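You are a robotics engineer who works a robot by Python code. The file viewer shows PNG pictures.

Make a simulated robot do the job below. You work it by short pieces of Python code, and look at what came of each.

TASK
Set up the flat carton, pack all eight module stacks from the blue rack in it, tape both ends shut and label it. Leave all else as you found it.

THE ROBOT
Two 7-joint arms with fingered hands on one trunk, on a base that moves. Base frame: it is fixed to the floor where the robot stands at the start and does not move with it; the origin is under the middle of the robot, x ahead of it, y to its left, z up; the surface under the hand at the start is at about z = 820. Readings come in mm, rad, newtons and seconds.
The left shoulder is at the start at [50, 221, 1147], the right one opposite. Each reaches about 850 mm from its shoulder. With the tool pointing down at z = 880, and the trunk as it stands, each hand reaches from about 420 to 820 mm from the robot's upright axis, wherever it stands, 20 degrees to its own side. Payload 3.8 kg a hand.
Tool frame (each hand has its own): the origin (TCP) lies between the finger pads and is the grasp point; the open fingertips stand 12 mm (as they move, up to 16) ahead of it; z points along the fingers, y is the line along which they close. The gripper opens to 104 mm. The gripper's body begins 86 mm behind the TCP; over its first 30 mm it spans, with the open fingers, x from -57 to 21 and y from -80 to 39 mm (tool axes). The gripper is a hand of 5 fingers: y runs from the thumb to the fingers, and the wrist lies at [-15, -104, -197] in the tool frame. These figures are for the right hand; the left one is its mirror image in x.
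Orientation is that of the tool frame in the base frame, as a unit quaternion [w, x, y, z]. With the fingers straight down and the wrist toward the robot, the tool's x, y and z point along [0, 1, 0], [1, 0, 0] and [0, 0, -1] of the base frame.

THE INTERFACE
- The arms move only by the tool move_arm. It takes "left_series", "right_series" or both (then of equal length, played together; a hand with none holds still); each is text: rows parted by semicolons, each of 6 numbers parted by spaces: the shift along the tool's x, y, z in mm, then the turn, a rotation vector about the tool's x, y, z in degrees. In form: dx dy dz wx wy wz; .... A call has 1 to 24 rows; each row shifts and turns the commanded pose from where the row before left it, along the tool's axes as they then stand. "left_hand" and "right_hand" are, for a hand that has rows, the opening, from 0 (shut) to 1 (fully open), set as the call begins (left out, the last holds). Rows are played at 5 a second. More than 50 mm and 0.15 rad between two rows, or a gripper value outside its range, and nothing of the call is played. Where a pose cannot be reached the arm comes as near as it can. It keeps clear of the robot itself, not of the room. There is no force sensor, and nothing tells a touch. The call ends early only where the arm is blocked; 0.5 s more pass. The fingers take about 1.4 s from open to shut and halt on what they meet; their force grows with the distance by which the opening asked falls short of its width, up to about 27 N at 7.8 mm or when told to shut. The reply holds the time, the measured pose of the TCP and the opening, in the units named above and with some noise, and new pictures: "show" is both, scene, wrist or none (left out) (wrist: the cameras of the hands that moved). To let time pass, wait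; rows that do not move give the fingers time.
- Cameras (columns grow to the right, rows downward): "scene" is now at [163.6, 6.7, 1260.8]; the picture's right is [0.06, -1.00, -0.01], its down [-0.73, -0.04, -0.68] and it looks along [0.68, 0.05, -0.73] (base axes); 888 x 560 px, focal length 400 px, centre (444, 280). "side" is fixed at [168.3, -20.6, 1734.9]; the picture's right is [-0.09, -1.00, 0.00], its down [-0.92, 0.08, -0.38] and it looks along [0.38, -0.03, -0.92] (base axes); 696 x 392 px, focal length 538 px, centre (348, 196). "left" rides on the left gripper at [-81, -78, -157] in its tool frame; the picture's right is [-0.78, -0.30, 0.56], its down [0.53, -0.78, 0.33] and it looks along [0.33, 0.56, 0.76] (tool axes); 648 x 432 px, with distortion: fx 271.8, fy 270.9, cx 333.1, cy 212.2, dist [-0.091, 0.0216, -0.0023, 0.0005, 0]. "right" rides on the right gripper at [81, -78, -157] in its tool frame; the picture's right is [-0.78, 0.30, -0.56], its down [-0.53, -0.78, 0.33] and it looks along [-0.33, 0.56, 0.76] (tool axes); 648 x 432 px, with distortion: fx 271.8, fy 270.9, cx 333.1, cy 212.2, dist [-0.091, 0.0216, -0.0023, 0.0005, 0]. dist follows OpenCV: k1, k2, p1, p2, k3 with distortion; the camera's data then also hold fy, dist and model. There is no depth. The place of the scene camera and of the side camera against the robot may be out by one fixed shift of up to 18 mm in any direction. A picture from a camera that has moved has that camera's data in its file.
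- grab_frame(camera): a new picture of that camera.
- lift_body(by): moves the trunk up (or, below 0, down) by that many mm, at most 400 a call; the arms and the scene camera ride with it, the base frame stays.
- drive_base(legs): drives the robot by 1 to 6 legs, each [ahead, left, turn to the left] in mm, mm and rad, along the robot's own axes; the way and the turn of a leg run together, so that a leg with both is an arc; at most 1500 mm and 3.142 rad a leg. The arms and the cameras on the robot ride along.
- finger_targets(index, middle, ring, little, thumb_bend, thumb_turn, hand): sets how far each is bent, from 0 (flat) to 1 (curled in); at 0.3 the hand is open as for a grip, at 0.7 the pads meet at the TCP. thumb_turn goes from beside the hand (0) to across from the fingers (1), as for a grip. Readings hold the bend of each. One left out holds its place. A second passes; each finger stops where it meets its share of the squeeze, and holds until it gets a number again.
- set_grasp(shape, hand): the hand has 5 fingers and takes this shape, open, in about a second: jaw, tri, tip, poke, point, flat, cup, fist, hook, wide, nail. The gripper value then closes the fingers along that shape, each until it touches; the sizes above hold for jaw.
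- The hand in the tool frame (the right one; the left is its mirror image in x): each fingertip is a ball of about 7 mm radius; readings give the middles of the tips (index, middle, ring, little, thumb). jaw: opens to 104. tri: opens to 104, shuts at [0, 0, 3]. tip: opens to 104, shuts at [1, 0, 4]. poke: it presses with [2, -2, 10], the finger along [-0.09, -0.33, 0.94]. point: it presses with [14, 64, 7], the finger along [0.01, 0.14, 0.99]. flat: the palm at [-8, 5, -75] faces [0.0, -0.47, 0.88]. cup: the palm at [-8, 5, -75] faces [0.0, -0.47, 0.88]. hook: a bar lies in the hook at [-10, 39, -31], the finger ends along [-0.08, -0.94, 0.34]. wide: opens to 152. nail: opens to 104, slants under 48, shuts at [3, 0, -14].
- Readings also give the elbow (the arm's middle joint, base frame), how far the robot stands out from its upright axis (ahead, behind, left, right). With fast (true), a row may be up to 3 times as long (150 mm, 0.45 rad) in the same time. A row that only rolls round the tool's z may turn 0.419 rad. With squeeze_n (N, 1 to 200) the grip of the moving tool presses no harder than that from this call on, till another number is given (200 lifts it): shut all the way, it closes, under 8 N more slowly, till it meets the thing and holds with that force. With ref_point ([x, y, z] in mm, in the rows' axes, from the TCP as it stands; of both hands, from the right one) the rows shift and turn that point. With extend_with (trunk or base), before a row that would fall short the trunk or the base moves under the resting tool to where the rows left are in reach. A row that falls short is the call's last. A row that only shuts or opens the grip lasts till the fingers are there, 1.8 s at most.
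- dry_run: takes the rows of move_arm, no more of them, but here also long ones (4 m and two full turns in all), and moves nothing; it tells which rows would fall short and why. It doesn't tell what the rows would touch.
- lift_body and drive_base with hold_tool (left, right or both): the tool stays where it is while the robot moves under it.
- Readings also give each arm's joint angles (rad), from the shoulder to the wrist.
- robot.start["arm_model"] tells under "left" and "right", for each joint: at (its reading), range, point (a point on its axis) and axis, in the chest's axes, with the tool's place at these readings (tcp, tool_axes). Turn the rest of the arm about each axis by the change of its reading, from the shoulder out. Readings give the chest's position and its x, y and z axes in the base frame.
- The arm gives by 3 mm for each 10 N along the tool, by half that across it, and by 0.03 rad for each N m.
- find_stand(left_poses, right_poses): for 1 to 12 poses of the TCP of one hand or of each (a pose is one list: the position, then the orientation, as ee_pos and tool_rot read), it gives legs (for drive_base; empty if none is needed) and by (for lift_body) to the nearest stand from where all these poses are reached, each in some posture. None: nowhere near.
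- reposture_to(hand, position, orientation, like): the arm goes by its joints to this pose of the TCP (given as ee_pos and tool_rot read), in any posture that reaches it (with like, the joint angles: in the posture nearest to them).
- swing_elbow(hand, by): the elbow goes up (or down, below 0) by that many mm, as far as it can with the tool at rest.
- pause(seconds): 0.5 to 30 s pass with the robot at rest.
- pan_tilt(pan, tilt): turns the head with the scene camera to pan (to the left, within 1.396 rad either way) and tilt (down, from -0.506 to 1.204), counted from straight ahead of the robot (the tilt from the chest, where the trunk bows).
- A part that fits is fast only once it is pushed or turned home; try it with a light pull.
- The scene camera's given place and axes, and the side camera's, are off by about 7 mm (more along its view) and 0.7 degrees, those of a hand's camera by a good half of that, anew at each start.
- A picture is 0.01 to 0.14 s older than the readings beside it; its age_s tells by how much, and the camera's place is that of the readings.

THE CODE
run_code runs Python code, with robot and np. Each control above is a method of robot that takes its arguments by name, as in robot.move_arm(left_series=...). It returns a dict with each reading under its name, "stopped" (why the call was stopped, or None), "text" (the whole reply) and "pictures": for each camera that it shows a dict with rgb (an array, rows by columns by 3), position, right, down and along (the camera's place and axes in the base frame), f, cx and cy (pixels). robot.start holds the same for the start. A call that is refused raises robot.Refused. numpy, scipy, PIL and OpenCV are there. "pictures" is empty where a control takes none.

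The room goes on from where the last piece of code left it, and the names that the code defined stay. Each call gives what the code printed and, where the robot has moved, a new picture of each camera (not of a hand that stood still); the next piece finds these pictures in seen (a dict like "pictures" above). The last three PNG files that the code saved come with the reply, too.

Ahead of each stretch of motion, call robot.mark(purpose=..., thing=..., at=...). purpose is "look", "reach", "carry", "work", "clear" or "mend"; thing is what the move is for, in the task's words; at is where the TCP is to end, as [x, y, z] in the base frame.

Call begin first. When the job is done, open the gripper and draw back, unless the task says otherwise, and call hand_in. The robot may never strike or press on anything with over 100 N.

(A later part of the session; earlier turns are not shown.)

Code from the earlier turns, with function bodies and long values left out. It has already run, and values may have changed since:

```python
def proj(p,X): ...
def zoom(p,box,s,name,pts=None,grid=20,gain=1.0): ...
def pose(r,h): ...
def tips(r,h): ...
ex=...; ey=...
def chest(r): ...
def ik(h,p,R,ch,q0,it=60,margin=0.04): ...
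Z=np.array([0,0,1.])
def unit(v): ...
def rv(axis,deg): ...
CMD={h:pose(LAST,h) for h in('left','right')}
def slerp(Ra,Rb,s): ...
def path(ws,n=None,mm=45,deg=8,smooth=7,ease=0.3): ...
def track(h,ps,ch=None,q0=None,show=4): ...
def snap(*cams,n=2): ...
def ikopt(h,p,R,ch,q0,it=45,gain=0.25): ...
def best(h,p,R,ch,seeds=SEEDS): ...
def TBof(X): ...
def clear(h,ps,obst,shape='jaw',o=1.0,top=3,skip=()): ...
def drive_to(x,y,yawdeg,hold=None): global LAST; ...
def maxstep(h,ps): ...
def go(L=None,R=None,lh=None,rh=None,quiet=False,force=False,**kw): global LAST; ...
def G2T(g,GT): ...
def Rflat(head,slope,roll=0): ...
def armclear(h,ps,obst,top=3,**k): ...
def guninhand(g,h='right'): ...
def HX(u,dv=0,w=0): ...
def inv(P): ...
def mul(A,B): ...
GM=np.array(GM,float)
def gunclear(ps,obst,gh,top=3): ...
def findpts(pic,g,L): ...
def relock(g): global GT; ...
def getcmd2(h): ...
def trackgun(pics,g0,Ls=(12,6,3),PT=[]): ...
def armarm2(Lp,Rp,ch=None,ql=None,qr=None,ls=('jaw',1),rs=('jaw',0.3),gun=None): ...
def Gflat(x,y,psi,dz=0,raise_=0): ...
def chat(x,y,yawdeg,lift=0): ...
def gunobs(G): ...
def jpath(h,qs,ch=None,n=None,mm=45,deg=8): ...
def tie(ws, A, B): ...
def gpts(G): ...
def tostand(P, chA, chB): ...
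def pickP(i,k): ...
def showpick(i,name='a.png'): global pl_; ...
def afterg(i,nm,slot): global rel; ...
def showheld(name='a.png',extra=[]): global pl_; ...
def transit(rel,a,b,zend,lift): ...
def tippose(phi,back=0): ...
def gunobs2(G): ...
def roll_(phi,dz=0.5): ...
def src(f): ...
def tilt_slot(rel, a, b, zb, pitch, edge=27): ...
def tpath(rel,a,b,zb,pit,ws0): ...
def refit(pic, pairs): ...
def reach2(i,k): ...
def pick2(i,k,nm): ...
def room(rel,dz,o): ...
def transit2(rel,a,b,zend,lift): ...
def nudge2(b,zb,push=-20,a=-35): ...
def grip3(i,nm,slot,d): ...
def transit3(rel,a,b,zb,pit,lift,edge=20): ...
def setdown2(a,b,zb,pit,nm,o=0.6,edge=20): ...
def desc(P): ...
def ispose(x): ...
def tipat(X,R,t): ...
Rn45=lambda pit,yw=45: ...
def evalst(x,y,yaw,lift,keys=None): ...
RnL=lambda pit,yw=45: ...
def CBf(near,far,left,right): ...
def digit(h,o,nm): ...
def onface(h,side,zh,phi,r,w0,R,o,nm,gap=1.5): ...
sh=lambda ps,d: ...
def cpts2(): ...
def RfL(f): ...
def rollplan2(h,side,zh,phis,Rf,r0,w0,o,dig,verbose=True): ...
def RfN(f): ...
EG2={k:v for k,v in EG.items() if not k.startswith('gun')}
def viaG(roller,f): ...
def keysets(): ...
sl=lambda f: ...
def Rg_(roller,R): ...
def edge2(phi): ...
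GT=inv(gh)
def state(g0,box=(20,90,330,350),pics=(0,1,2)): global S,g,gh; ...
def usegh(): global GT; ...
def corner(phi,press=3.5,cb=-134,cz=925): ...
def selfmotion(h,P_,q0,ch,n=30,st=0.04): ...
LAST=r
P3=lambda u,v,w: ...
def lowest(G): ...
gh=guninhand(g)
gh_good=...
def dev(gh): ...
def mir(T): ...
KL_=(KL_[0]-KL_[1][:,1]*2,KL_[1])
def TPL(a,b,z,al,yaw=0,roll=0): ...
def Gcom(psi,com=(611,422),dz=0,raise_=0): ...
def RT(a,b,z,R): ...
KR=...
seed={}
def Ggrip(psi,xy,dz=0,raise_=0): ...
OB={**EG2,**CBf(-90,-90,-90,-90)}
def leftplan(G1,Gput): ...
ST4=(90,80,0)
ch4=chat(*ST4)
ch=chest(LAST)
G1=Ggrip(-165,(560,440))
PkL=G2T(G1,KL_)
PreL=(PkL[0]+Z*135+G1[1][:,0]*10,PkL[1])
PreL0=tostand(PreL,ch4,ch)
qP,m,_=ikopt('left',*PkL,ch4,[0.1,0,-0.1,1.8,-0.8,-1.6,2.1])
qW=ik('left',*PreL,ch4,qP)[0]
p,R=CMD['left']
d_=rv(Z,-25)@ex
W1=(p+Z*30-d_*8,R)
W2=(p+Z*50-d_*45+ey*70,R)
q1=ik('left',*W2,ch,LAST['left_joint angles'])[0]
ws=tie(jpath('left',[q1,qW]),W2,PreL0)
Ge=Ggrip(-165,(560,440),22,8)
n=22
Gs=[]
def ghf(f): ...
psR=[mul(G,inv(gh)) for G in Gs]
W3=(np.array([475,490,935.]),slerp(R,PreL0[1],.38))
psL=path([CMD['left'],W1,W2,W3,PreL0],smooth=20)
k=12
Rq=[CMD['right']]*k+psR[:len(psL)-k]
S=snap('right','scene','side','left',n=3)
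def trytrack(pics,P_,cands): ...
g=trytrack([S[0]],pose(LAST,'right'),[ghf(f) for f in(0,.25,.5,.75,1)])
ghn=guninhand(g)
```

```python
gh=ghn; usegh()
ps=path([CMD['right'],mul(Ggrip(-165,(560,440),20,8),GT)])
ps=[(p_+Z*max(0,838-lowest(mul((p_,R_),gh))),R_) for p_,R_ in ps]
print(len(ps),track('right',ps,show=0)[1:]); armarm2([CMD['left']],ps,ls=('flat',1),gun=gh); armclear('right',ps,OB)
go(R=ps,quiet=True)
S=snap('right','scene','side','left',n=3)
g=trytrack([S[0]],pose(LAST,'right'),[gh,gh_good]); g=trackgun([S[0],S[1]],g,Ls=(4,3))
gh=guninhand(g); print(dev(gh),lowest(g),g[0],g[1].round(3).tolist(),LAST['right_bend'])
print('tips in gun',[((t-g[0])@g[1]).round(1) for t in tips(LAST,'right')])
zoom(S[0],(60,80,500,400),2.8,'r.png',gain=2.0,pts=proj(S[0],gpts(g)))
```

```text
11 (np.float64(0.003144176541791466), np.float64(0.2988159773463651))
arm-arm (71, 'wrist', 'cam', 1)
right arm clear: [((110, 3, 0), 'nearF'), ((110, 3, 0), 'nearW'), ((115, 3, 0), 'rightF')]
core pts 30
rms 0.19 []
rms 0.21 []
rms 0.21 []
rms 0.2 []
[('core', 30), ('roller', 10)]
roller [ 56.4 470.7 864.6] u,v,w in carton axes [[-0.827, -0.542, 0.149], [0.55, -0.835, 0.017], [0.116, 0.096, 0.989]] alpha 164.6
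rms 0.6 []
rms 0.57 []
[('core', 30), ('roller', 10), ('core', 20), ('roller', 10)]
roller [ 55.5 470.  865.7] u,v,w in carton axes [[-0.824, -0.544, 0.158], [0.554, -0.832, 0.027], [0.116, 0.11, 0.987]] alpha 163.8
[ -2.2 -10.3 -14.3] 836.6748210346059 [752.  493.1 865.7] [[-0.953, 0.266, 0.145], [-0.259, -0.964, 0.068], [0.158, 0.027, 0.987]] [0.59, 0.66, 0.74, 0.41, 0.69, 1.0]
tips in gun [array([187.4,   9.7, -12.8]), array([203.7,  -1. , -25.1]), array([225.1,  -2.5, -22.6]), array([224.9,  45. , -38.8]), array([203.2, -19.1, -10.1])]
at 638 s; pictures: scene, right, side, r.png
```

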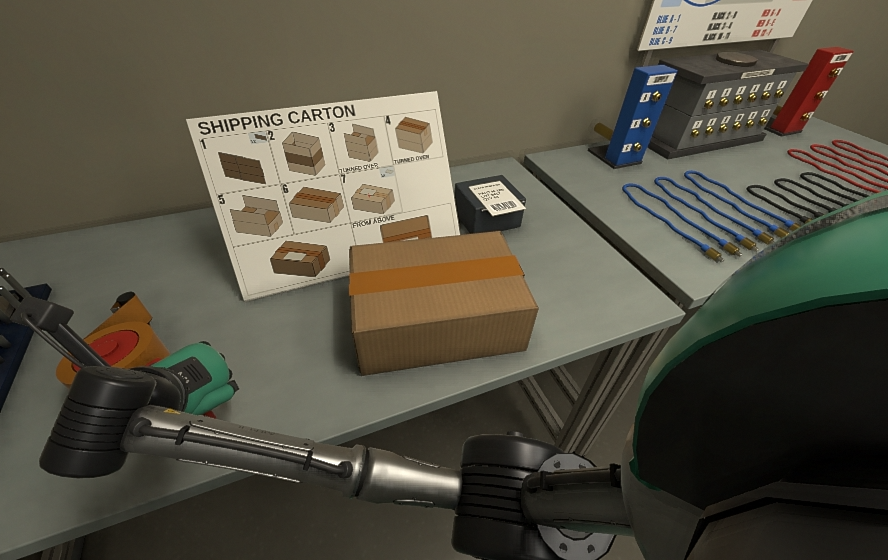

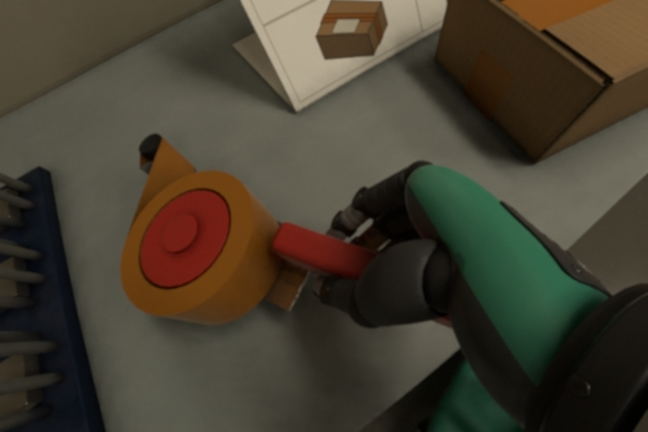

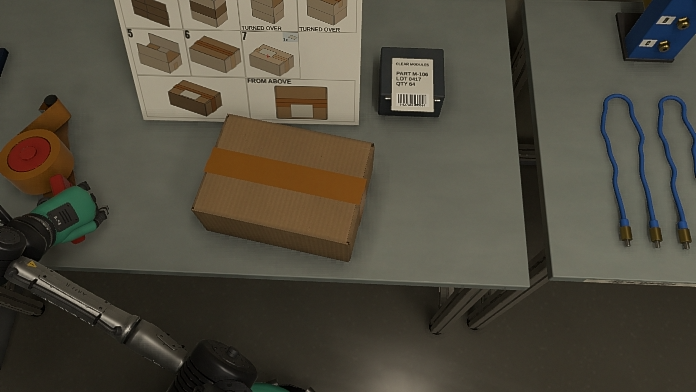

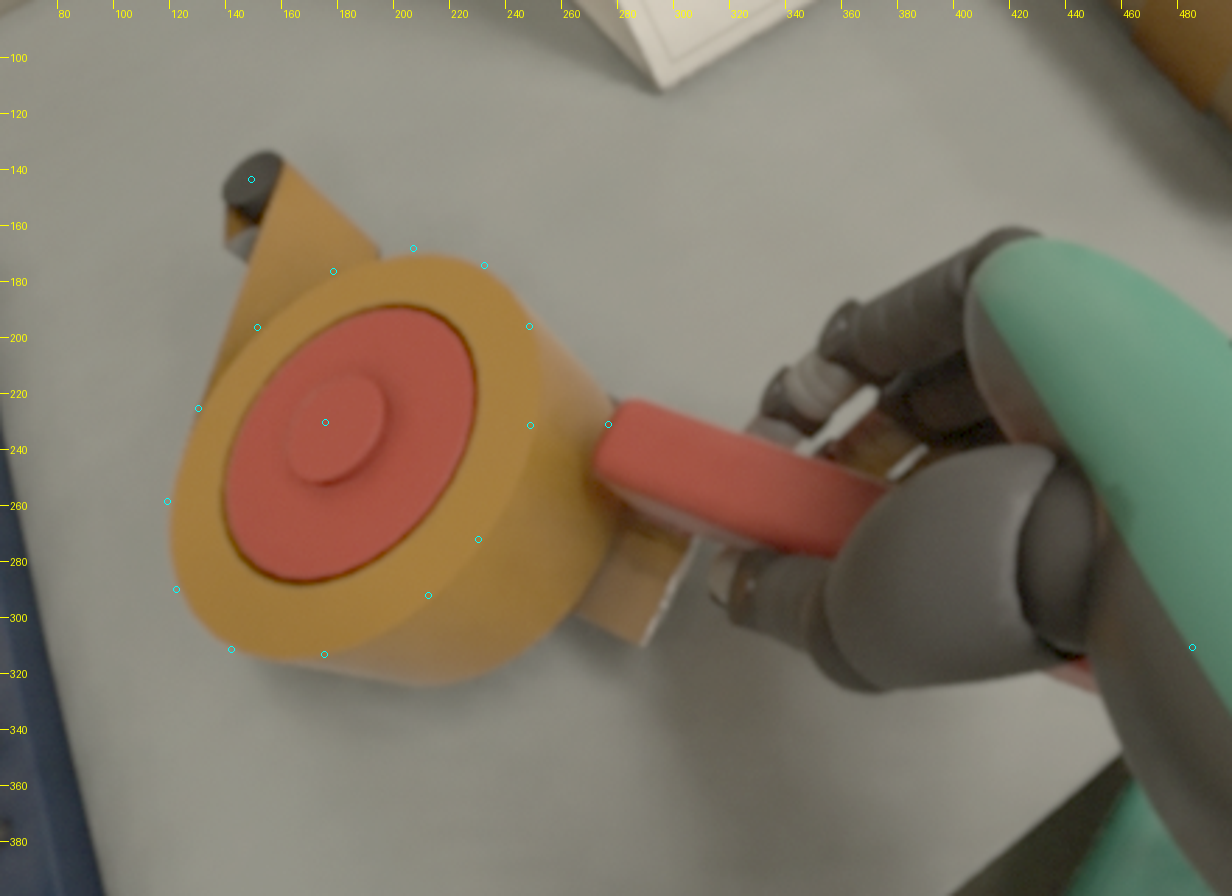

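```python
usegh()
SW=np.array([(-11,35,7),(-11,59,4),(-12,90,-8),(-12,104,-18),(-27,6,-3),(-27,36,3),(-28,60,0),(-30,82,-11),(-32,94,-21),(-43,41,-13),(-43,57,-19),(-52,72,-34)],float)
FL=np.array([(-12,104,-18),(-32,94,-21),(-52,72,-34),(6,20,5),(6,42,6),(6,59,3),(0,-12,4),(0,-45,4)],float)
hu=lambda G: G[1]@np.array([np.cos(np.radians(7.5)),np.sin(np.radians(7.5)),0])
def Gn(psi,o,raise_,dz=0):
    G=Gflat(o[0],o[1],psi,0,raise_); return (G[0]+Z*(820+dz-lowest(G)-(0 if raise_>0 else 0)),G[1])
o1=Ggrip(-165,(560,440))[0]
for ra in(8,6,5):
    P=mul(Gflat(o1[0],o1[1],-165,-0.5,ra),GT); print(ra,(P[0]+SW@P[1].T)[:,2].round().tolist())
Gf=Gflat(o1[0],o1[1],-165,0,0.3); P3=mul(Gf,GT)
for ro in(0,8,13,18):
    P=(P3[0]+Z*1.5,rv(hu(Gf),ro)@P3[1]); print(ro,(P[0]+FL@P[1].T)[:,2].round().tolist())
for pit in(5,10):
    P=(P3[0]+Z*1.5,rv(Gf[1][:,1],pit)@rv(hu(Gf),8)@P3[1]); print('pitch',pit,(P[0]+FL@P[1].T)[:,2].round().tolist())
    P=(P3[0]+Z*1.5,rv(Gf[1][:,1],-pit)@rv(hu(Gf),8)@P3[1]); print('pitch',-pit,(P[0]+FL@P[1].T)[:,2].round().tolist())
```

```text
8 [848.0, 844.0, 845.0, 849.0, 852.0, 841.0, 836.0, 838.0, 841.0, 841.0, 842.0, 844.0]
6 [841.0, 837.0, 838.0, 842.0, 845.0, 833.0, 829.0, 831.0, 834.0, 833.0, 834.0, 836.0]
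5 [837.0, 834.0, 835.0, 839.0, 841.0, 829.0, 826.0, 827.0, 830.0, 829.0, 830.0, 832.0]
0 [825.0, 815.0, 814.0, 840.0, 835.0, 833.0, 843.0, 849.0]
8 [840.0, 829.0, 825.0, 842.0, 840.0, 841.0, 841.0, 843.0]
13 [849.0, 837.0, 832.0, 844.0, 844.0, 846.0, 840.0, 839.0]
18 [859.0, 846.0, 839.0, 846.0, 847.0, 851.0, 839.0, 835.0]
pitch 5 [841.0, 828.0, 822.0, 844.0, 842.0, 843.0, 841.0, 842.0]
pitch -5 [839.0, 829.0, 828.0, 841.0, 838.0, 839.0, 841.0, 844.0]
pitch 10 [842.0, 828.0, 819.0, 845.0, 844.0, 845.0, 841.0, 841.0]
pitch -10 [838.0, 830.0, 831.0, 840.0, 837.0, 837.0, 841.0, 845.0]
at 638 s; pictures: none, as the robot has not moved
```

```python
P2=mul(Gflat(o1[0],o1[1],-165,-0.5,7),GT)
robot.mark(purpose='mend',thing='tape gun: lay it flat to take it with the left hand',at=P3[0].round().tolist())
go(R=[((CMD['right'][0]+P2[0])/2-Z*3,slerp(CMD['right'][1],P2[1],.7)),P2],quiet=True)
LAST=robot.finger_targets(hand='right',middle=0.03,ring=0.03,little=0.03); print(LAST['right_bend'])
if max(LAST['right_bend'][1:4])>0.1:
    LAST=robot.finger_targets(hand='right',middle=0.03,ring=0.03,little=0.03); print(LAST['right_bend'])
S=snap('right','scene',n=3)
g=trytrack([S[0]],pose(LAST,'right'),[gh,gh_good]); gh=guninhand(g); print(dev(gh),lowest(g),g[0],g[1].round(3).tolist(),LAST['right_fingertips'])
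zoom(S[0],(60,80,500,400),2.8,'r.png',gain=2.0,pts=proj(S[0],gpts(g)))
```

```text
[0.58, 0.28, 0.4, 0.19, 0.69, 1.0]
[0.58, 0.04, 0.06, 0.06, 0.69, 1.0]
core pts 30
rms 0.17 []
rms 0.2 []
rms 0.19 []
rms 0.2 []
[('core', 30), ('roller', 10)]
roller [ 60.8 466.9 850. ] u,v,w in carton axes [[-0.836, -0.537, 0.11], [0.542, -0.84, 0.018], [0.083, 0.075, 0.994]] alpha 168.4
[ -1.1  -9.8 -14.9] 819.9942068046922 [756.1 488.5 850. ] [[-0.962, 0.252, 0.102], [-0.249, -0.968, 0.045], [0.11, 0.018, 0.994]] [[5.1, 22.7, 4.0], [-10.3, 100.5, -15.1], [-32.9, 91.1, -16.4], [-51.6, 72.0, -30.5], [-1.7, -10.1, 3.5]]
at 641 s; pictures: scene, right, side, r.png
```

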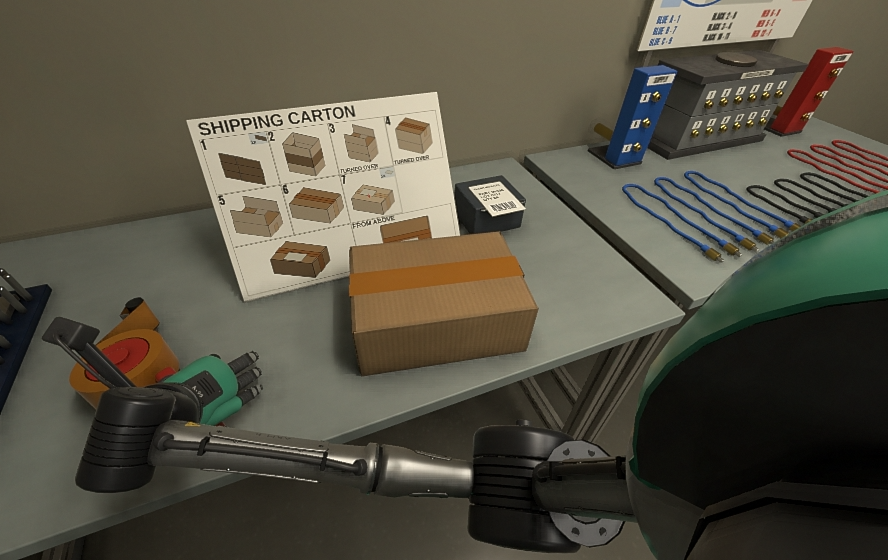

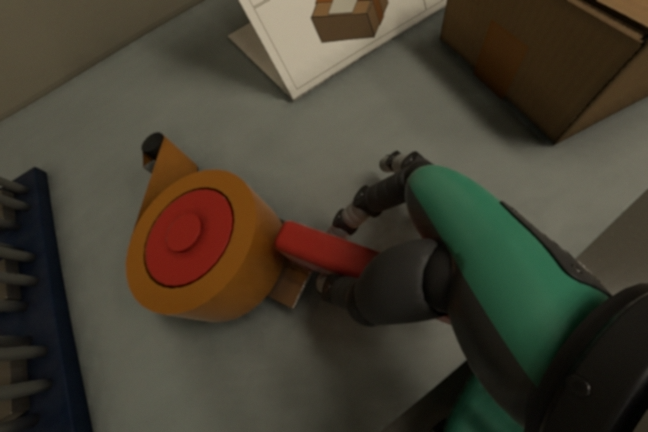

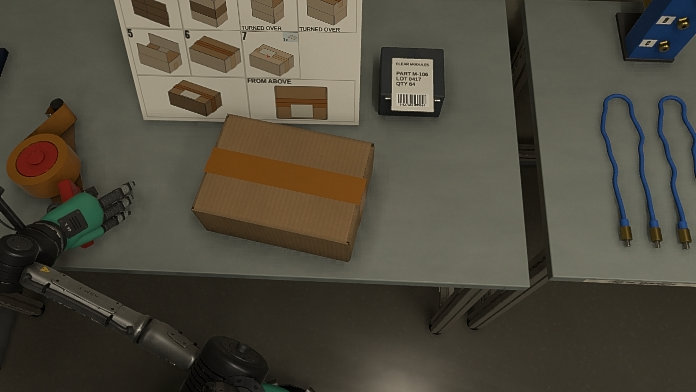

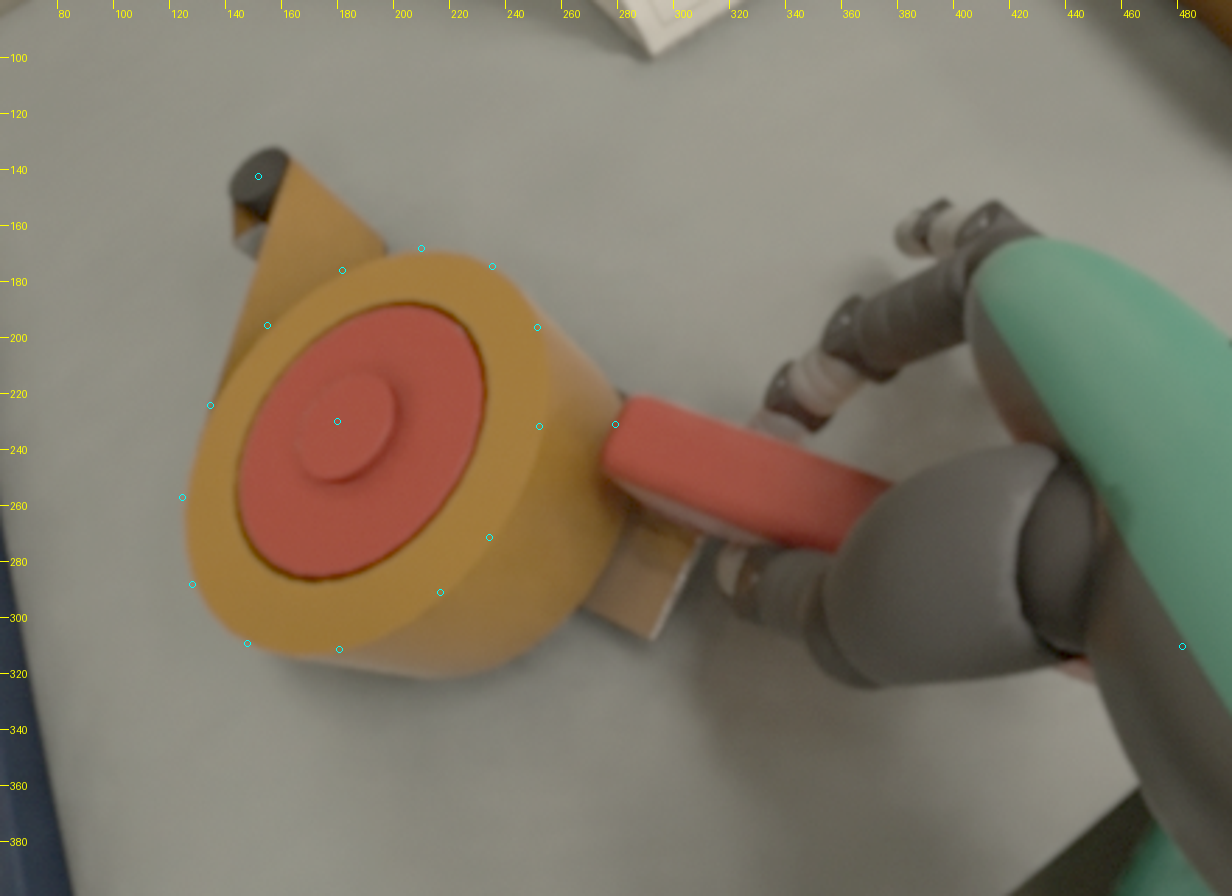

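```python
relock(g)
Gf=Gflat(g[0][0],g[0][1],-165.4,0,0.3); P3=mul(Gf,GT)
P4=(P3[0]+Z*1.5,rv(hu(Gf),14)@P3[1])
T=np.array([P4[0]+P4[1]@np.array(t) for t in LAST['right_fingertips']]); print(P4[0],T.round().tolist())
assert T[:,2].min()>828
go(R=path([CMD['right'],P4],n=4),quiet=True)
robot.mark(purpose='clear',thing='tape gun',at=(P4[0]+Z*150).round().tolist())
LAST=robot.finger_targets(hand='right',index=0.3,thumb_bend=0.35); print(LAST['right_bend'],tips(LAST,'right').round())
S=snap('right','scene','side',n=3)
g=trytrack([S[0]],(np.zeros(3),np.eye(3)),[Gf,Gflat(756,488,-162),Gflat(756,488,-168),Gflat(750,495,-165)]); g=trackgun(S,g,Ls=(4,3)); print(g[0],g[1].round(3).tolist())
zoom(S[0],(60,80,500,400),2.8,'r.png',gain=2.0,pts=proj(S[0],gpts(g)))
```

```text
[556.2 446.3 844.8] [[574.0, 431.0, 846.0], [596.0, 352.0, 850.0], [577.0, 351.0, 835.0], [547.0, 354.0, 832.0], [552.0, 455.0, 841.0]]
[0.36, 0.04, 0.03, 0.03, 0.33, 1.0] [[591. 410. 845.]
 [597. 352. 851.]
 [577. 348. 838.]
 [546. 351. 835.]
 [523. 487. 836.]]
core pts 30
rms 0.22 []
rms 0.2 []
rms 0.2 []
rms 0.2 []
[('core', 30), ('roller', 10)]
roller [ 61.8 463.6 850.1] u,v,w in carton axes [[-0.839, -0.544, -0.004], [0.544, -0.839, 0.007], [-0.007, 0.004, 1.0]] alpha -179.6
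rms 0.42 []
rms 0.4 []
[('core', 30), ('roller', 10), ('core', 30), ('roller', 10), ('core', 30), ('roller', 10)]
roller [ 60.9 462.6 850.7] u,v,w in carton axes [[-0.841, -0.541, 0.001], [0.541, -0.841, 0.013], [-0.006, 0.012, 1.0]] alpha 179.8
[754.8 484.5 850.7] [[-0.968, 0.252, -0.002], [-0.252, -0.968, 0.013], [0.001, 0.013, 1.0]]
at 643 s; pictures: scene, right, side, r.png
```

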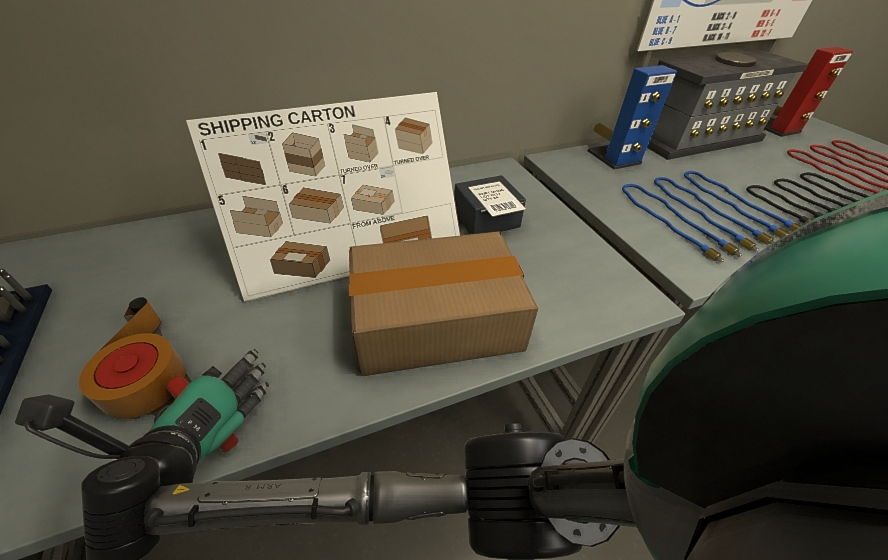

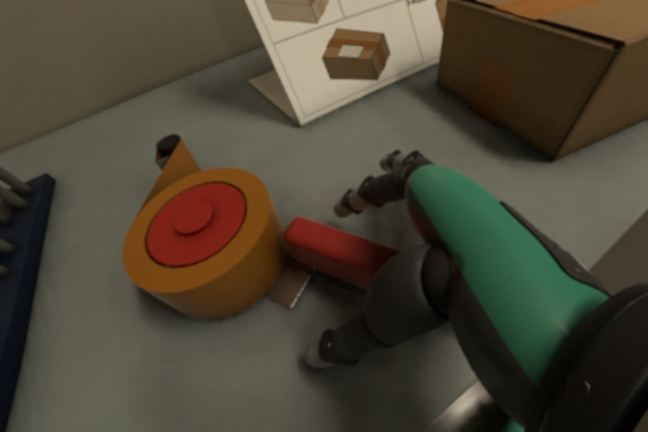

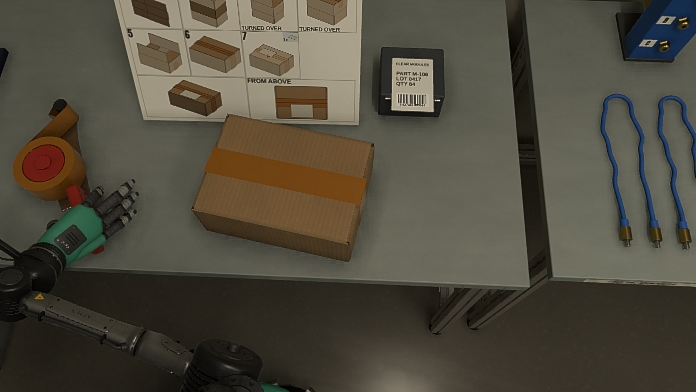

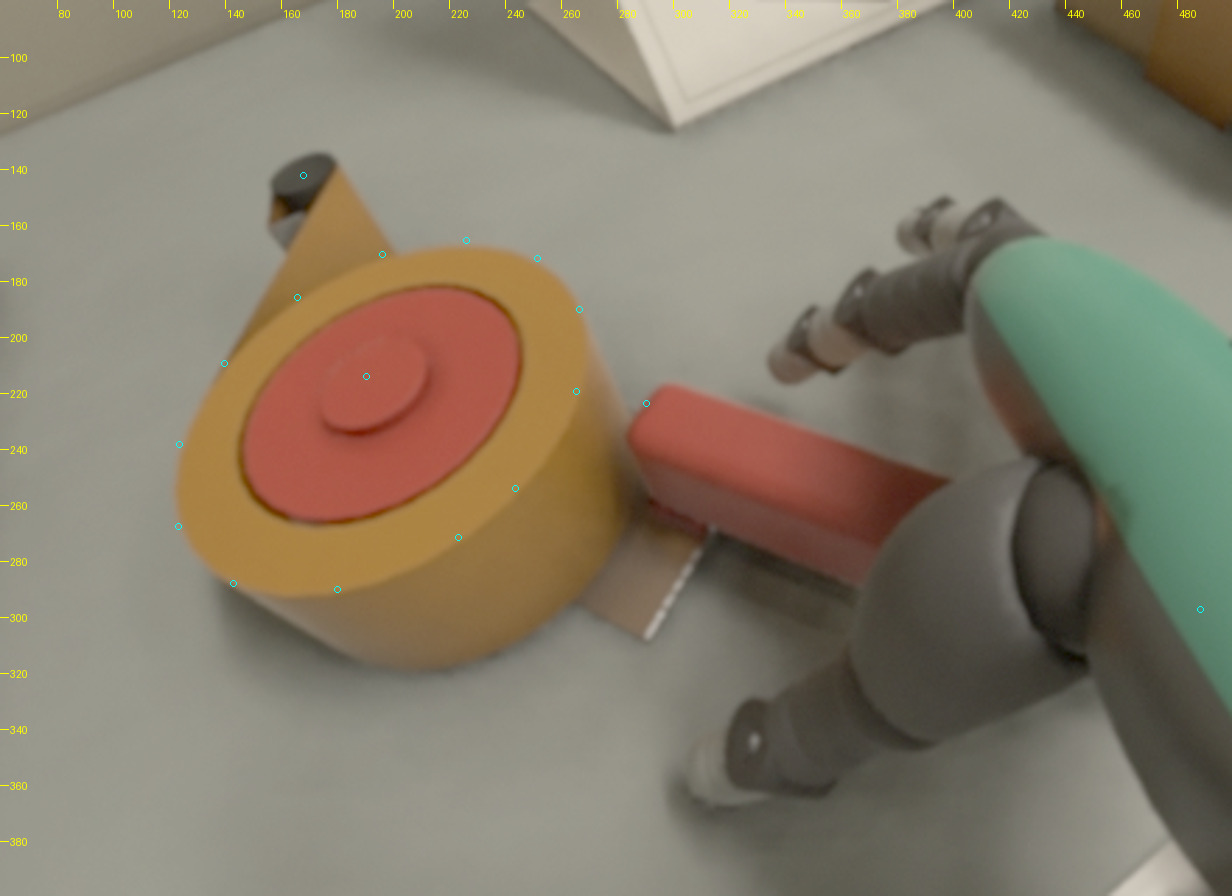

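```python
G1=Gflat(755,485,-165.4); Gpark=G1; EG={**EG2,**gunobs(G1)}
Pk,A,B,C=leftplan(G1,Gcom(-152,raise_=4))
Rr=Rflat(35,5,-3); Hold=RT(50,-30,930,Rr)
for st in((90,80,0,0),(60,70,0,0),(60,40,0,0),(70,20,0,0),(70,40,-7,0),(70,40,7,0),(70,0,7,0)):
    ch=chat(*st); q,m,pts=ikopt('left',Pk[0],Pk[1],ch,[0.1,0.1,-0.1,1.8,-0.8,-1.6,2.2])
    q1,w1,m1=track('left',A,ch=ch,q0=q,show=0); q2,w2,m2=track('left',B,ch=ch,q0=q1,show=0); q3,w3,m3=track('left',C,ch=ch,q0=q2,show=0)
    qh,mh,ph=best('right',*Hold,ch); ql,ml,_=ikopt('right',*KR['lab'],ch,seed['lab']); ql2,ml2,_=ikopt('right',*KR['lab2'],ch,seed['lab2'])
    print(st,np.round([m,m1,m2,m3],2),np.round([w1,w2,w3],1),q1.round(1),q3.round(1),'R',np.round([mh,ml,ml2],2),qh.round(1),round(TBof(np.array([st[0],st[1],0]))[0][0]))
```

```text
(90, 80, 0, 0) [0.4 0.3 0.3 0. ] [0. 0. 0.] [ 0.8  0.8 -0.6  2.2 -2.   0.9  2.4] [ 0.2 -0.3  0.1  1.7 -1.  -1.7  2.3] R [0.3 0.9 0.6] [ 0.3  0.9 -1.   2.2 -0.3 -1.   1.1] -316
(60, 70, 0, 0) [0.4 0.3 0.5 0. ] [0.  0.  0.1] [ 0.9  0.8 -0.7  2.1 -2.   0.9  2.3] [ 0.3 -0.3  0.1  1.6 -1.  -1.7  2.3] R [0.4 1.  0.7] [ 0.4  0.8 -1.   2.1 -0.2 -1.   1.1] -344
(60, 40, 0, 0) [0.5 0.3 0.5 0.1] [ 0.   0.  12.6] [ 0.9  0.9 -0.7  2.1 -1.8  0.8  2.2] [ 0.3 -0.3  0.2  1.6 -1.  -1.6  2.3] R [0.4 1.  0.7] [ 0.4  0.7 -1.   2.1 -0.2 -1.   1. ] -341
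(70, 20, 0, 0) [0.5 0.3 0.4 0. ] [ 0.   0.  20.7] [ 0.9  1.  -0.7  2.1 -1.8  0.8  2.2] [ 0.3 -0.3  0.2  1.7 -0.9 -1.6  2.2] R [0.4 1.  0.7] [ 0.2  0.5 -0.8  2.1 -0.3 -1.   0.8] -328
(70, 40, -7, 0) [0.5 0.3 0.3 0. ] [0. 0. 0.] [ 0.7  1.2 -0.5  2.2 -1.8  0.7  2.3] [ 0.3 -0.3  0.3  1.8 -1.  -1.6  2.2] R [0.5 0.9 0.8] [ 0.3  0.5 -0.9  2.1 -0.2 -0.9  0.7] -331
(70, 40, 7, 0) [0.5 0.3 0.2 0. ] [ 0.   0.2 42.9] [ 1.   0.8 -0.8  2.  -1.8  0.8  2.2] [ 1.2 -0.2  1.5  0.1  0.8  1.6 -0.3] R [0.3 0.9 0.6] [ 0.2  0.8 -0.9  2.2 -0.3 -1.   1.1] -331
(70, 0, 7, 0) [0.5 0.3 0.2 0. ] [ 5.9  8.5 38.3] [ 1.   0.9 -0.8  2.  -1.6  0.8  2.1] [ 1.2 -0.2  1.6  0.1  0.8  1.6 -0.3] R [0.4 0.9 0.6] [ 0.1  0.5 -0.8  2.2 -0.4 -1.   0.9] -326
at 643 s; pictures: none, as the robot has not moved
```

```python
ST4=(65,65,-3); ch4=chat(*ST4); ch=chest(LAST)
PreR=(Hold[0]+Z*55,Hold[1]); PreR0=tostand(PreR,ch4,ch); print(desc(PreR0))
p,R=CMD['right']
psR=path([CMD['right'],(p+Z*45,R),(p+Z*85+np.array([-20,-20,0]),slerp(R,PreR0[1],.4)),PreR0],smooth=12)
print(len(psR),track('right',psR,show=3)[1:]); OBg={**OB,**gunobs(G1)}
clear('right',psR[1:],OBg,'flat',1); armclear('right',psR,OBg); armarm2([CMD['left']],psR,ls=('flat',1),rs=('flat',1))
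bx_,by_,bh_=LAST['robot x, y, heading']
for f in np.linspace(0,1,6):
    c_=chat(bx_+(ST4[0]-bx_)*f,by_+(ST4[1]-by_)*f,np.degrees(bh_)+(ST4[2]-np.degrees(bh_))*f); a_=tostand(CMD['left'],ch,c_); b_=tostand(PreR0,ch,c_); print(round(f,1),end=' '); clear('left',[a_],OBg,'jaw',1,1); clear('right',[b_],OBg,'flat',1,1)
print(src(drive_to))
```

```text
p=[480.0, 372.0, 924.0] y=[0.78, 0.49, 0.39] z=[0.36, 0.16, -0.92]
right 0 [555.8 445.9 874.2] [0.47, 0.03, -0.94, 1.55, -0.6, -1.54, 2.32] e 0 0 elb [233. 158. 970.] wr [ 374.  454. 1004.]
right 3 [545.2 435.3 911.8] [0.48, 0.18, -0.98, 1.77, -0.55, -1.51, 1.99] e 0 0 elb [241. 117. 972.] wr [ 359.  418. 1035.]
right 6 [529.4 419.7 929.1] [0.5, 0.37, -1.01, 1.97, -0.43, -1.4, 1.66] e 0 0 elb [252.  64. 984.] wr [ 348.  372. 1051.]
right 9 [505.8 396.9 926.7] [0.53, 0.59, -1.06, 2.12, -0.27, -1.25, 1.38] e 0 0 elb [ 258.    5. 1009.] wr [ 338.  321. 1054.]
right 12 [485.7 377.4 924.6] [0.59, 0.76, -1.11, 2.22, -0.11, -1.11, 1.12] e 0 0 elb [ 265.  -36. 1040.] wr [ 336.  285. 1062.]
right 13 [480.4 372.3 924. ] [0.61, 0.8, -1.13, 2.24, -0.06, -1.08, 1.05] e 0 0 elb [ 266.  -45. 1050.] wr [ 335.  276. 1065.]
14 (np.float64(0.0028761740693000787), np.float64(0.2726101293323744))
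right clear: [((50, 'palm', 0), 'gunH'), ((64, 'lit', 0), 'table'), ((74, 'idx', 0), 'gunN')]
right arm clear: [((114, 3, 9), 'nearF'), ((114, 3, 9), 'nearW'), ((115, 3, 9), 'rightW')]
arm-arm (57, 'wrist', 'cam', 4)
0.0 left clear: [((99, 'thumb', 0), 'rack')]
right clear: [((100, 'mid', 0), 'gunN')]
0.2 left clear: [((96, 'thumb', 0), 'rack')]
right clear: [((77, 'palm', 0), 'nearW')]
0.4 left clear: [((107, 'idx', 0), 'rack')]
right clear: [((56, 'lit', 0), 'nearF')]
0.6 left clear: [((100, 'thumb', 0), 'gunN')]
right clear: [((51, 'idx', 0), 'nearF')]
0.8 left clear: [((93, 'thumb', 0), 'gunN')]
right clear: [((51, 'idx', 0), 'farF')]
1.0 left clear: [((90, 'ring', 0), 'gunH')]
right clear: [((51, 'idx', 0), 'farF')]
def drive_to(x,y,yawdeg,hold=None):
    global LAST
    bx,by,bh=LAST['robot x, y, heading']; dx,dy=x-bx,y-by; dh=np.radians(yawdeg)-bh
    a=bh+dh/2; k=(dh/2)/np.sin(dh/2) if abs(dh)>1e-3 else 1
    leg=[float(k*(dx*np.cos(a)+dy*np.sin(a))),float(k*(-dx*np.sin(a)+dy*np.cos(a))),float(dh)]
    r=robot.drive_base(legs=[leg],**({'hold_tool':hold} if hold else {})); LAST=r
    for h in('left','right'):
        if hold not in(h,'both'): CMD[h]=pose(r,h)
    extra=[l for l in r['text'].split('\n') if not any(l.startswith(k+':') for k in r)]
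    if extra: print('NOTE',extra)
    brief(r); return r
at 643 s; pictures: none, as the robot has not moved
```

```python
robot.mark(purpose='clear',thing='tape gun',at=psR[-1][0].round().tolist())
go(R=psR,quiet=True)
robot.mark(purpose='reach',thing='carton, to hold it for the tape',at=Hold[0].round().tolist())
LAST=robot.set_grasp(shape='flat',hand='right')
robot.mark(purpose='reach',thing='tape gun',at=Pk[0].round().tolist())
LAST=robot.finger_targets(hand='left',index=0.47,middle=0.05,ring=0.05,little=0.05,thumb_bend=0.4,thumb_turn=1.0); print(LAST['left_bend'])
r=drive_to(*ST4)
for h in('left','right'): CMD[h]=getcmd2(h)[0]
print(LAST['left_bend'],LAST['left_fingertips'],LAST['head pan, tilt'],LAST['robot x, y, heading'])
```

```text
[0.36, 0.05, 0.05, 0.05, 0.77, 0.26]
left [541.1 403.1 977.3] err [0. 0. 0.] 0.0deg w 75.5 q [0.24, 0.15, -0.13, 2.05, -0.78, -1.92, 1.9] elb [182.0, 324.0, 950.0]
right [502.2   3.  923.3] err [0. 0. 0.] 0.0deg w 0.0 q [0.71, 0.83, -1.22, 2.25, -0.06, -1.09, 1.12] elb [210.0, -353.0, 1066.0]
t 651.4 stopped None chest [50.1, 69.6, 1233.7] base [62.7, 72.8, -0.049]
[0.47, 0.05, 0.05, 0.05, 0.33, 1.0] [[-6.3, 36.2, 4.1], [11.4, 99.4, -12.9], [31.7, 92.1, -17.6], [53.5, 73.4, -33.2], [0.7, -52.8, 3.1]] [-0.702, 0.719] [62.7, 72.8, -0.049]
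at 651 s; pictures: scene, right, left, side
```

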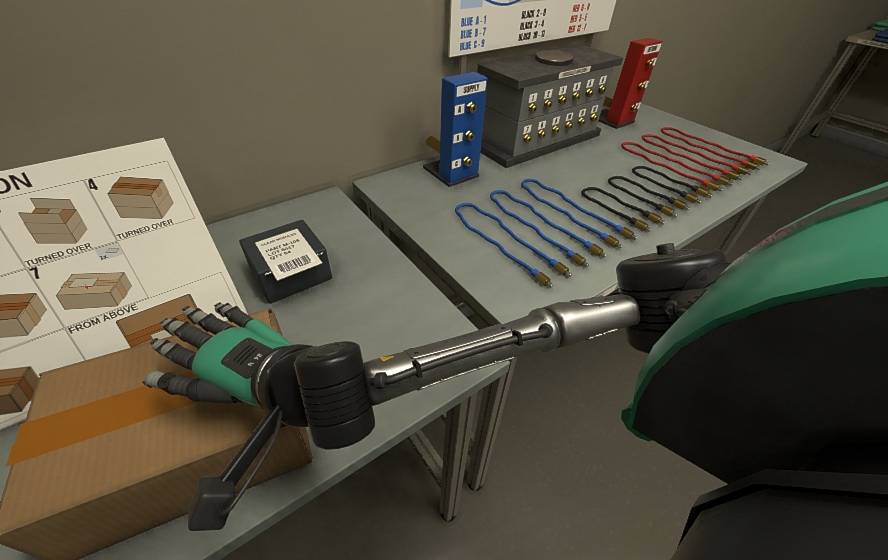

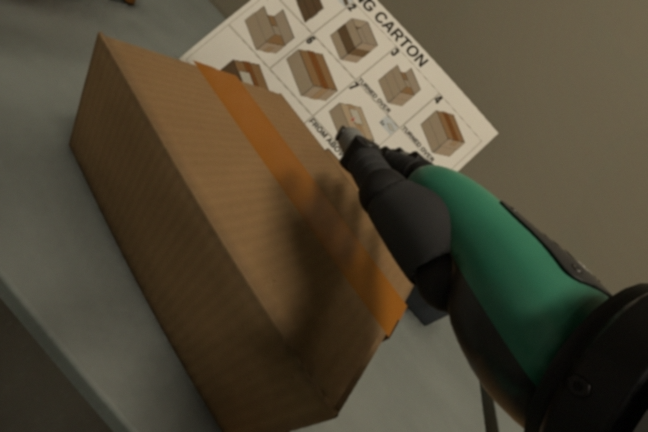

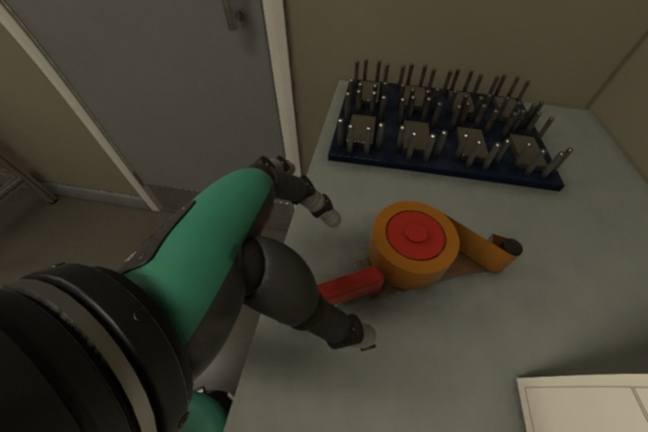

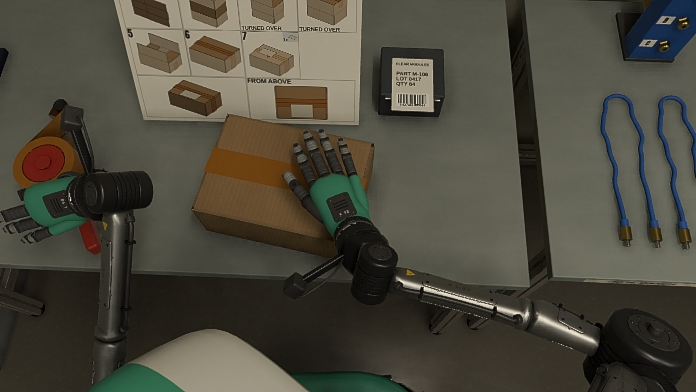

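```python
robot.mark(purpose='reach',thing='tape gun',at=Pk[0].round().tolist())
LAST=robot.pan_tilt(pan=0.38,tilt=0.8)
S=snap('left','scene','side','right',n=3)
gl=trackgun([S[0]],G1,Ls=(10,6,3)); print(gl[0],gl[1].round(3).tolist())
g=trackgun([S[0],S[1]],G1,Ls=(10,6,3)); print(g[0],g[1].round(3).tolist())
uu=unit(g[1][:,0]*[1,1,0]); gflat=Gflat(g[0][0],g[0][1],np.degrees(np.arctan2(uu[1],uu[0])))
Pk=G2T(gflat,KL_); Pk=(Pk[0]+Z*0.3,Pk[1]); print(desc(Pk))
Ppre=(Pk[0]+Z*42+uu*10,Pk[1])
ps=path([CMD['left'],Ppre],mm=35); print(len(ps),track('left',ps+[Pk],show=0))
go(L=ps,quiet=True)
print(LAST['left_bend'],[((Pk[0]+Pk[1]@np.array(X)-gflat[0])@gflat[1]).round().tolist() for X in LAST['left_fingertips']])
S=snap('left','scene','side',n=3)
gl=trackgun([S[0]],g,Ls=(6,4,3)); print(gl[0],gl[1].round(3).tolist())
hp=[gl[0]+gl[1]@HX(u_,dv,15) for u_ in(180,230,285) for dv in(-11,11)]
zoom(S[0],(200,100,648,432),2.8,'b.png',pts=proj(S[0],gpts(gl)+hp),gain=1.6)
```

```text
rms 0.27 []
rms 0.28 []
rms 0.26 []
[('core', 30), ('roller', 10)]
roller [ 61.3 458.9 852.2] u,v,w in carton axes [[-0.85, -0.527, -0.016], [0.526, -0.85, 0.03], [-0.029, 0.017, 0.999]] alpha -178.3
[754.1 480.8 852.2] [[-0.972, 0.235, -0.022], [-0.235, -0.972, 0.025], [-0.016, 0.03, 0.999]]
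rms 1.42 []
rms 1.29 []
rms 0.78 []
[('core', 30), ('roller', 10), ('roller', 5)]
roller [ 61.1 458.9 852.3] u,v,w in carton axes [[-0.846, -0.532, -0.009], [0.532, -0.846, 0.034], [-0.026, 0.024, 0.999]] alpha -179.0
[753.9 480.9 852.3] [[-0.97, 0.241, -0.017], [-0.241, -0.97, 0.031], [-0.009, 0.034, 0.999]]
p=[559.0, 435.0, 842.0] y=[-0.37, 0.93, 0.03] z=[0.55, 0.25, -0.8]
4 (array([ 0.1,  0.1, -0. ,  1.7, -0.8, -1.6,  2.1]), np.float64(0.005579183194062965), np.float64(0.15428322290420016))
[0.47, 0.05, 0.05, 0.05, 0.33, 1.0] [[197.0, -39.0, -6.0], [230.0, -98.0, -1.0], [248.0, -89.0, -10.0], [272.0, -67.0, -11.0], [192.0, 50.0, -12.0]]
rms 0.3 []
rms 0.3 []
rms 0.29 []
[('core', 30), ('roller', 10)]
roller [ 61.1 460.3 851.4] u,v,w in carton axes [[-0.849, -0.528, -0.015], [0.528, -0.849, 0.008], [-0.017, -0.001, 1.0]] alpha -178.4
[754.3 482.2 851.4] [[-0.972, 0.236, -0.016], [-0.236, -0.972, 0.005], [-0.015, 0.008, 1.0]]
at 654 s; pictures: scene, left, side, b.png
```

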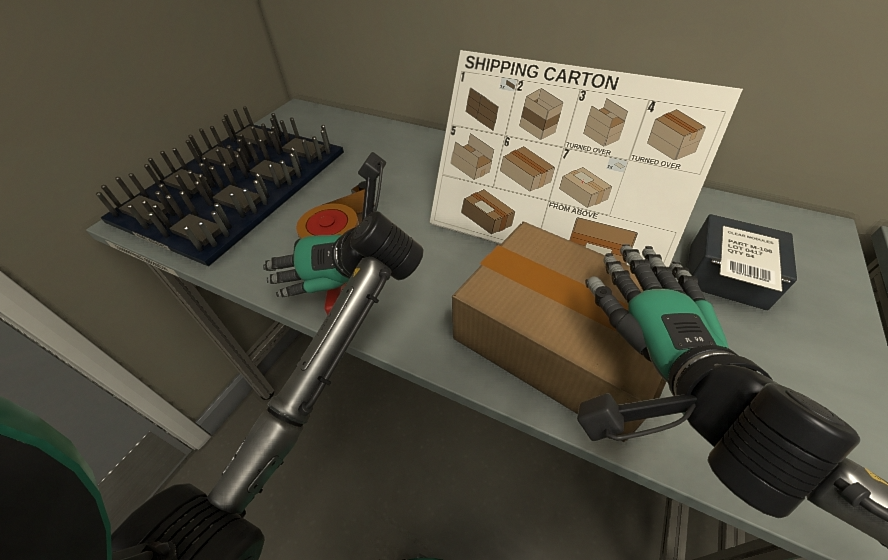

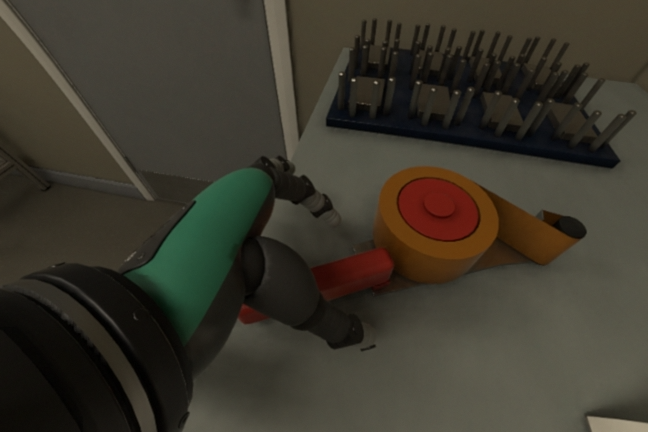

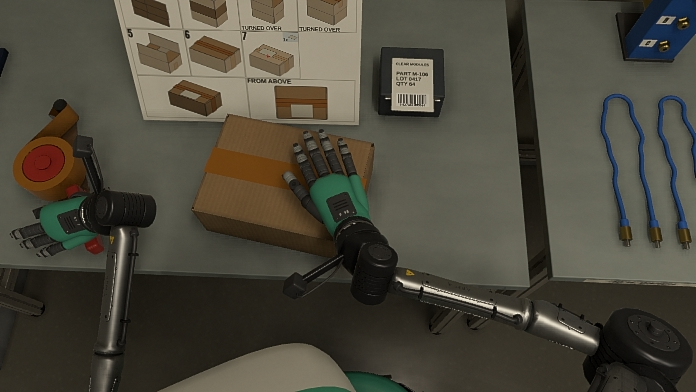

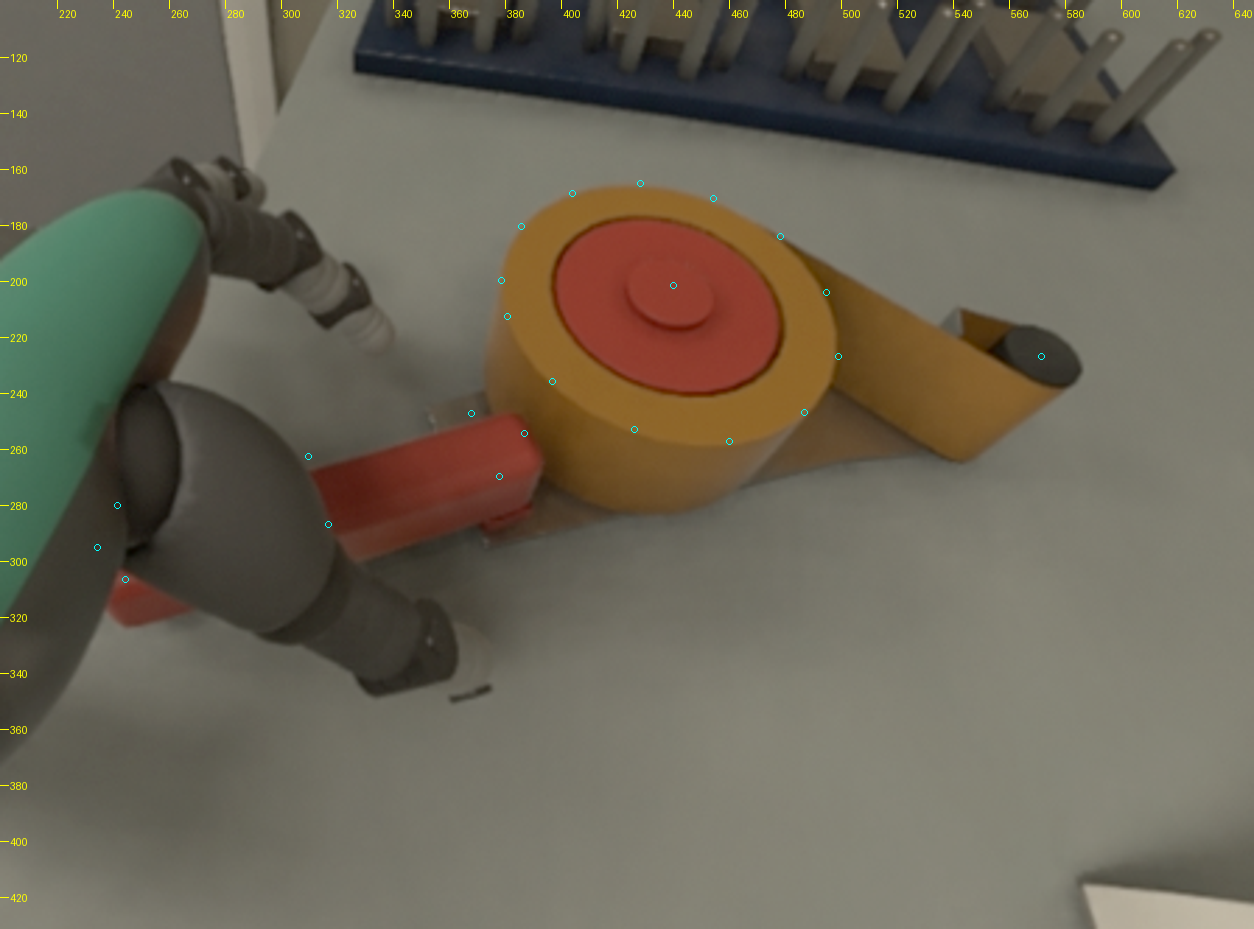

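```python
gflat=Gflat(754.5,483,-166.0); Pk=G2T(gflat,KL_); Pk=(Pk[0]+gflat[1][:,1]*1.0,Pk[1])
go(L=[(Pk[0]+Z*24+uu*5,Pk[1]),(Pk[0]+Z*9+uu*1,Pk[1]),Pk],quiet=True)
LAST=robot.finger_targets(index=0.61,thumb_bend=0.7,hand='left')
print(LAST['left_bend'],LAST['left_fingertips'],LAST['left_width']); print(tips(LAST,'left').round(1))
S=snap('left','scene',n=2)
g=trackgun([S[0]],gl,Ls=(8,4,3)); print(g[0],g[1].round(3).tolist())
print('tips in gun',[((t-g[0])@g[1]).round(1) for t in tips(LAST,'left')])
zoom(S[0],(200,100,648,432),2.8,'b.png',pts=proj(S[0],gpts(g)),gain=1.6)
```

```text
[0.61, 0.05, 0.05, 0.05, 0.32, 1.0] [[-5.7, 19.3, 3.5], [11.4, 99.4, -12.9], [31.7, 92.1, -17.6], [53.5, 73.4, -33.2], [1.7, -20.2, 5.9]] 24.9
[[559.2 455.8 843.5]
 [508.2 521.7 849.2]
 [493.  508.2 840.5]
 [474.8 481.1 839.2]
 [569.3 417.6 835.8]]
rms 0.24 []
rms 0.21 []
rms 0.2 []
[('core', 30), ('roller', 10)]
roller [ 61.5 460.9 850.7] u,v,w in carton axes [[-0.85, -0.527, -0.014], [0.527, -0.85, 0.005], [-0.015, -0.004, 1.0]] alpha -178.5
[754.9 482.6 850.7] [[-0.972, 0.235, -0.015], [-0.235, -0.972, 0.001], [-0.014, 0.005, 1.0]]
tips in gun [array([196.6, -19.9,  -4.3]), array([230.6, -96. ,   2.2]), array([248.6, -86.5,  -6.3]), array([272.7, -64.4,  -7.3]), array([195.9,  19.5, -12.3])]
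at 657 s; pictures: scene, left, side, b.png
```

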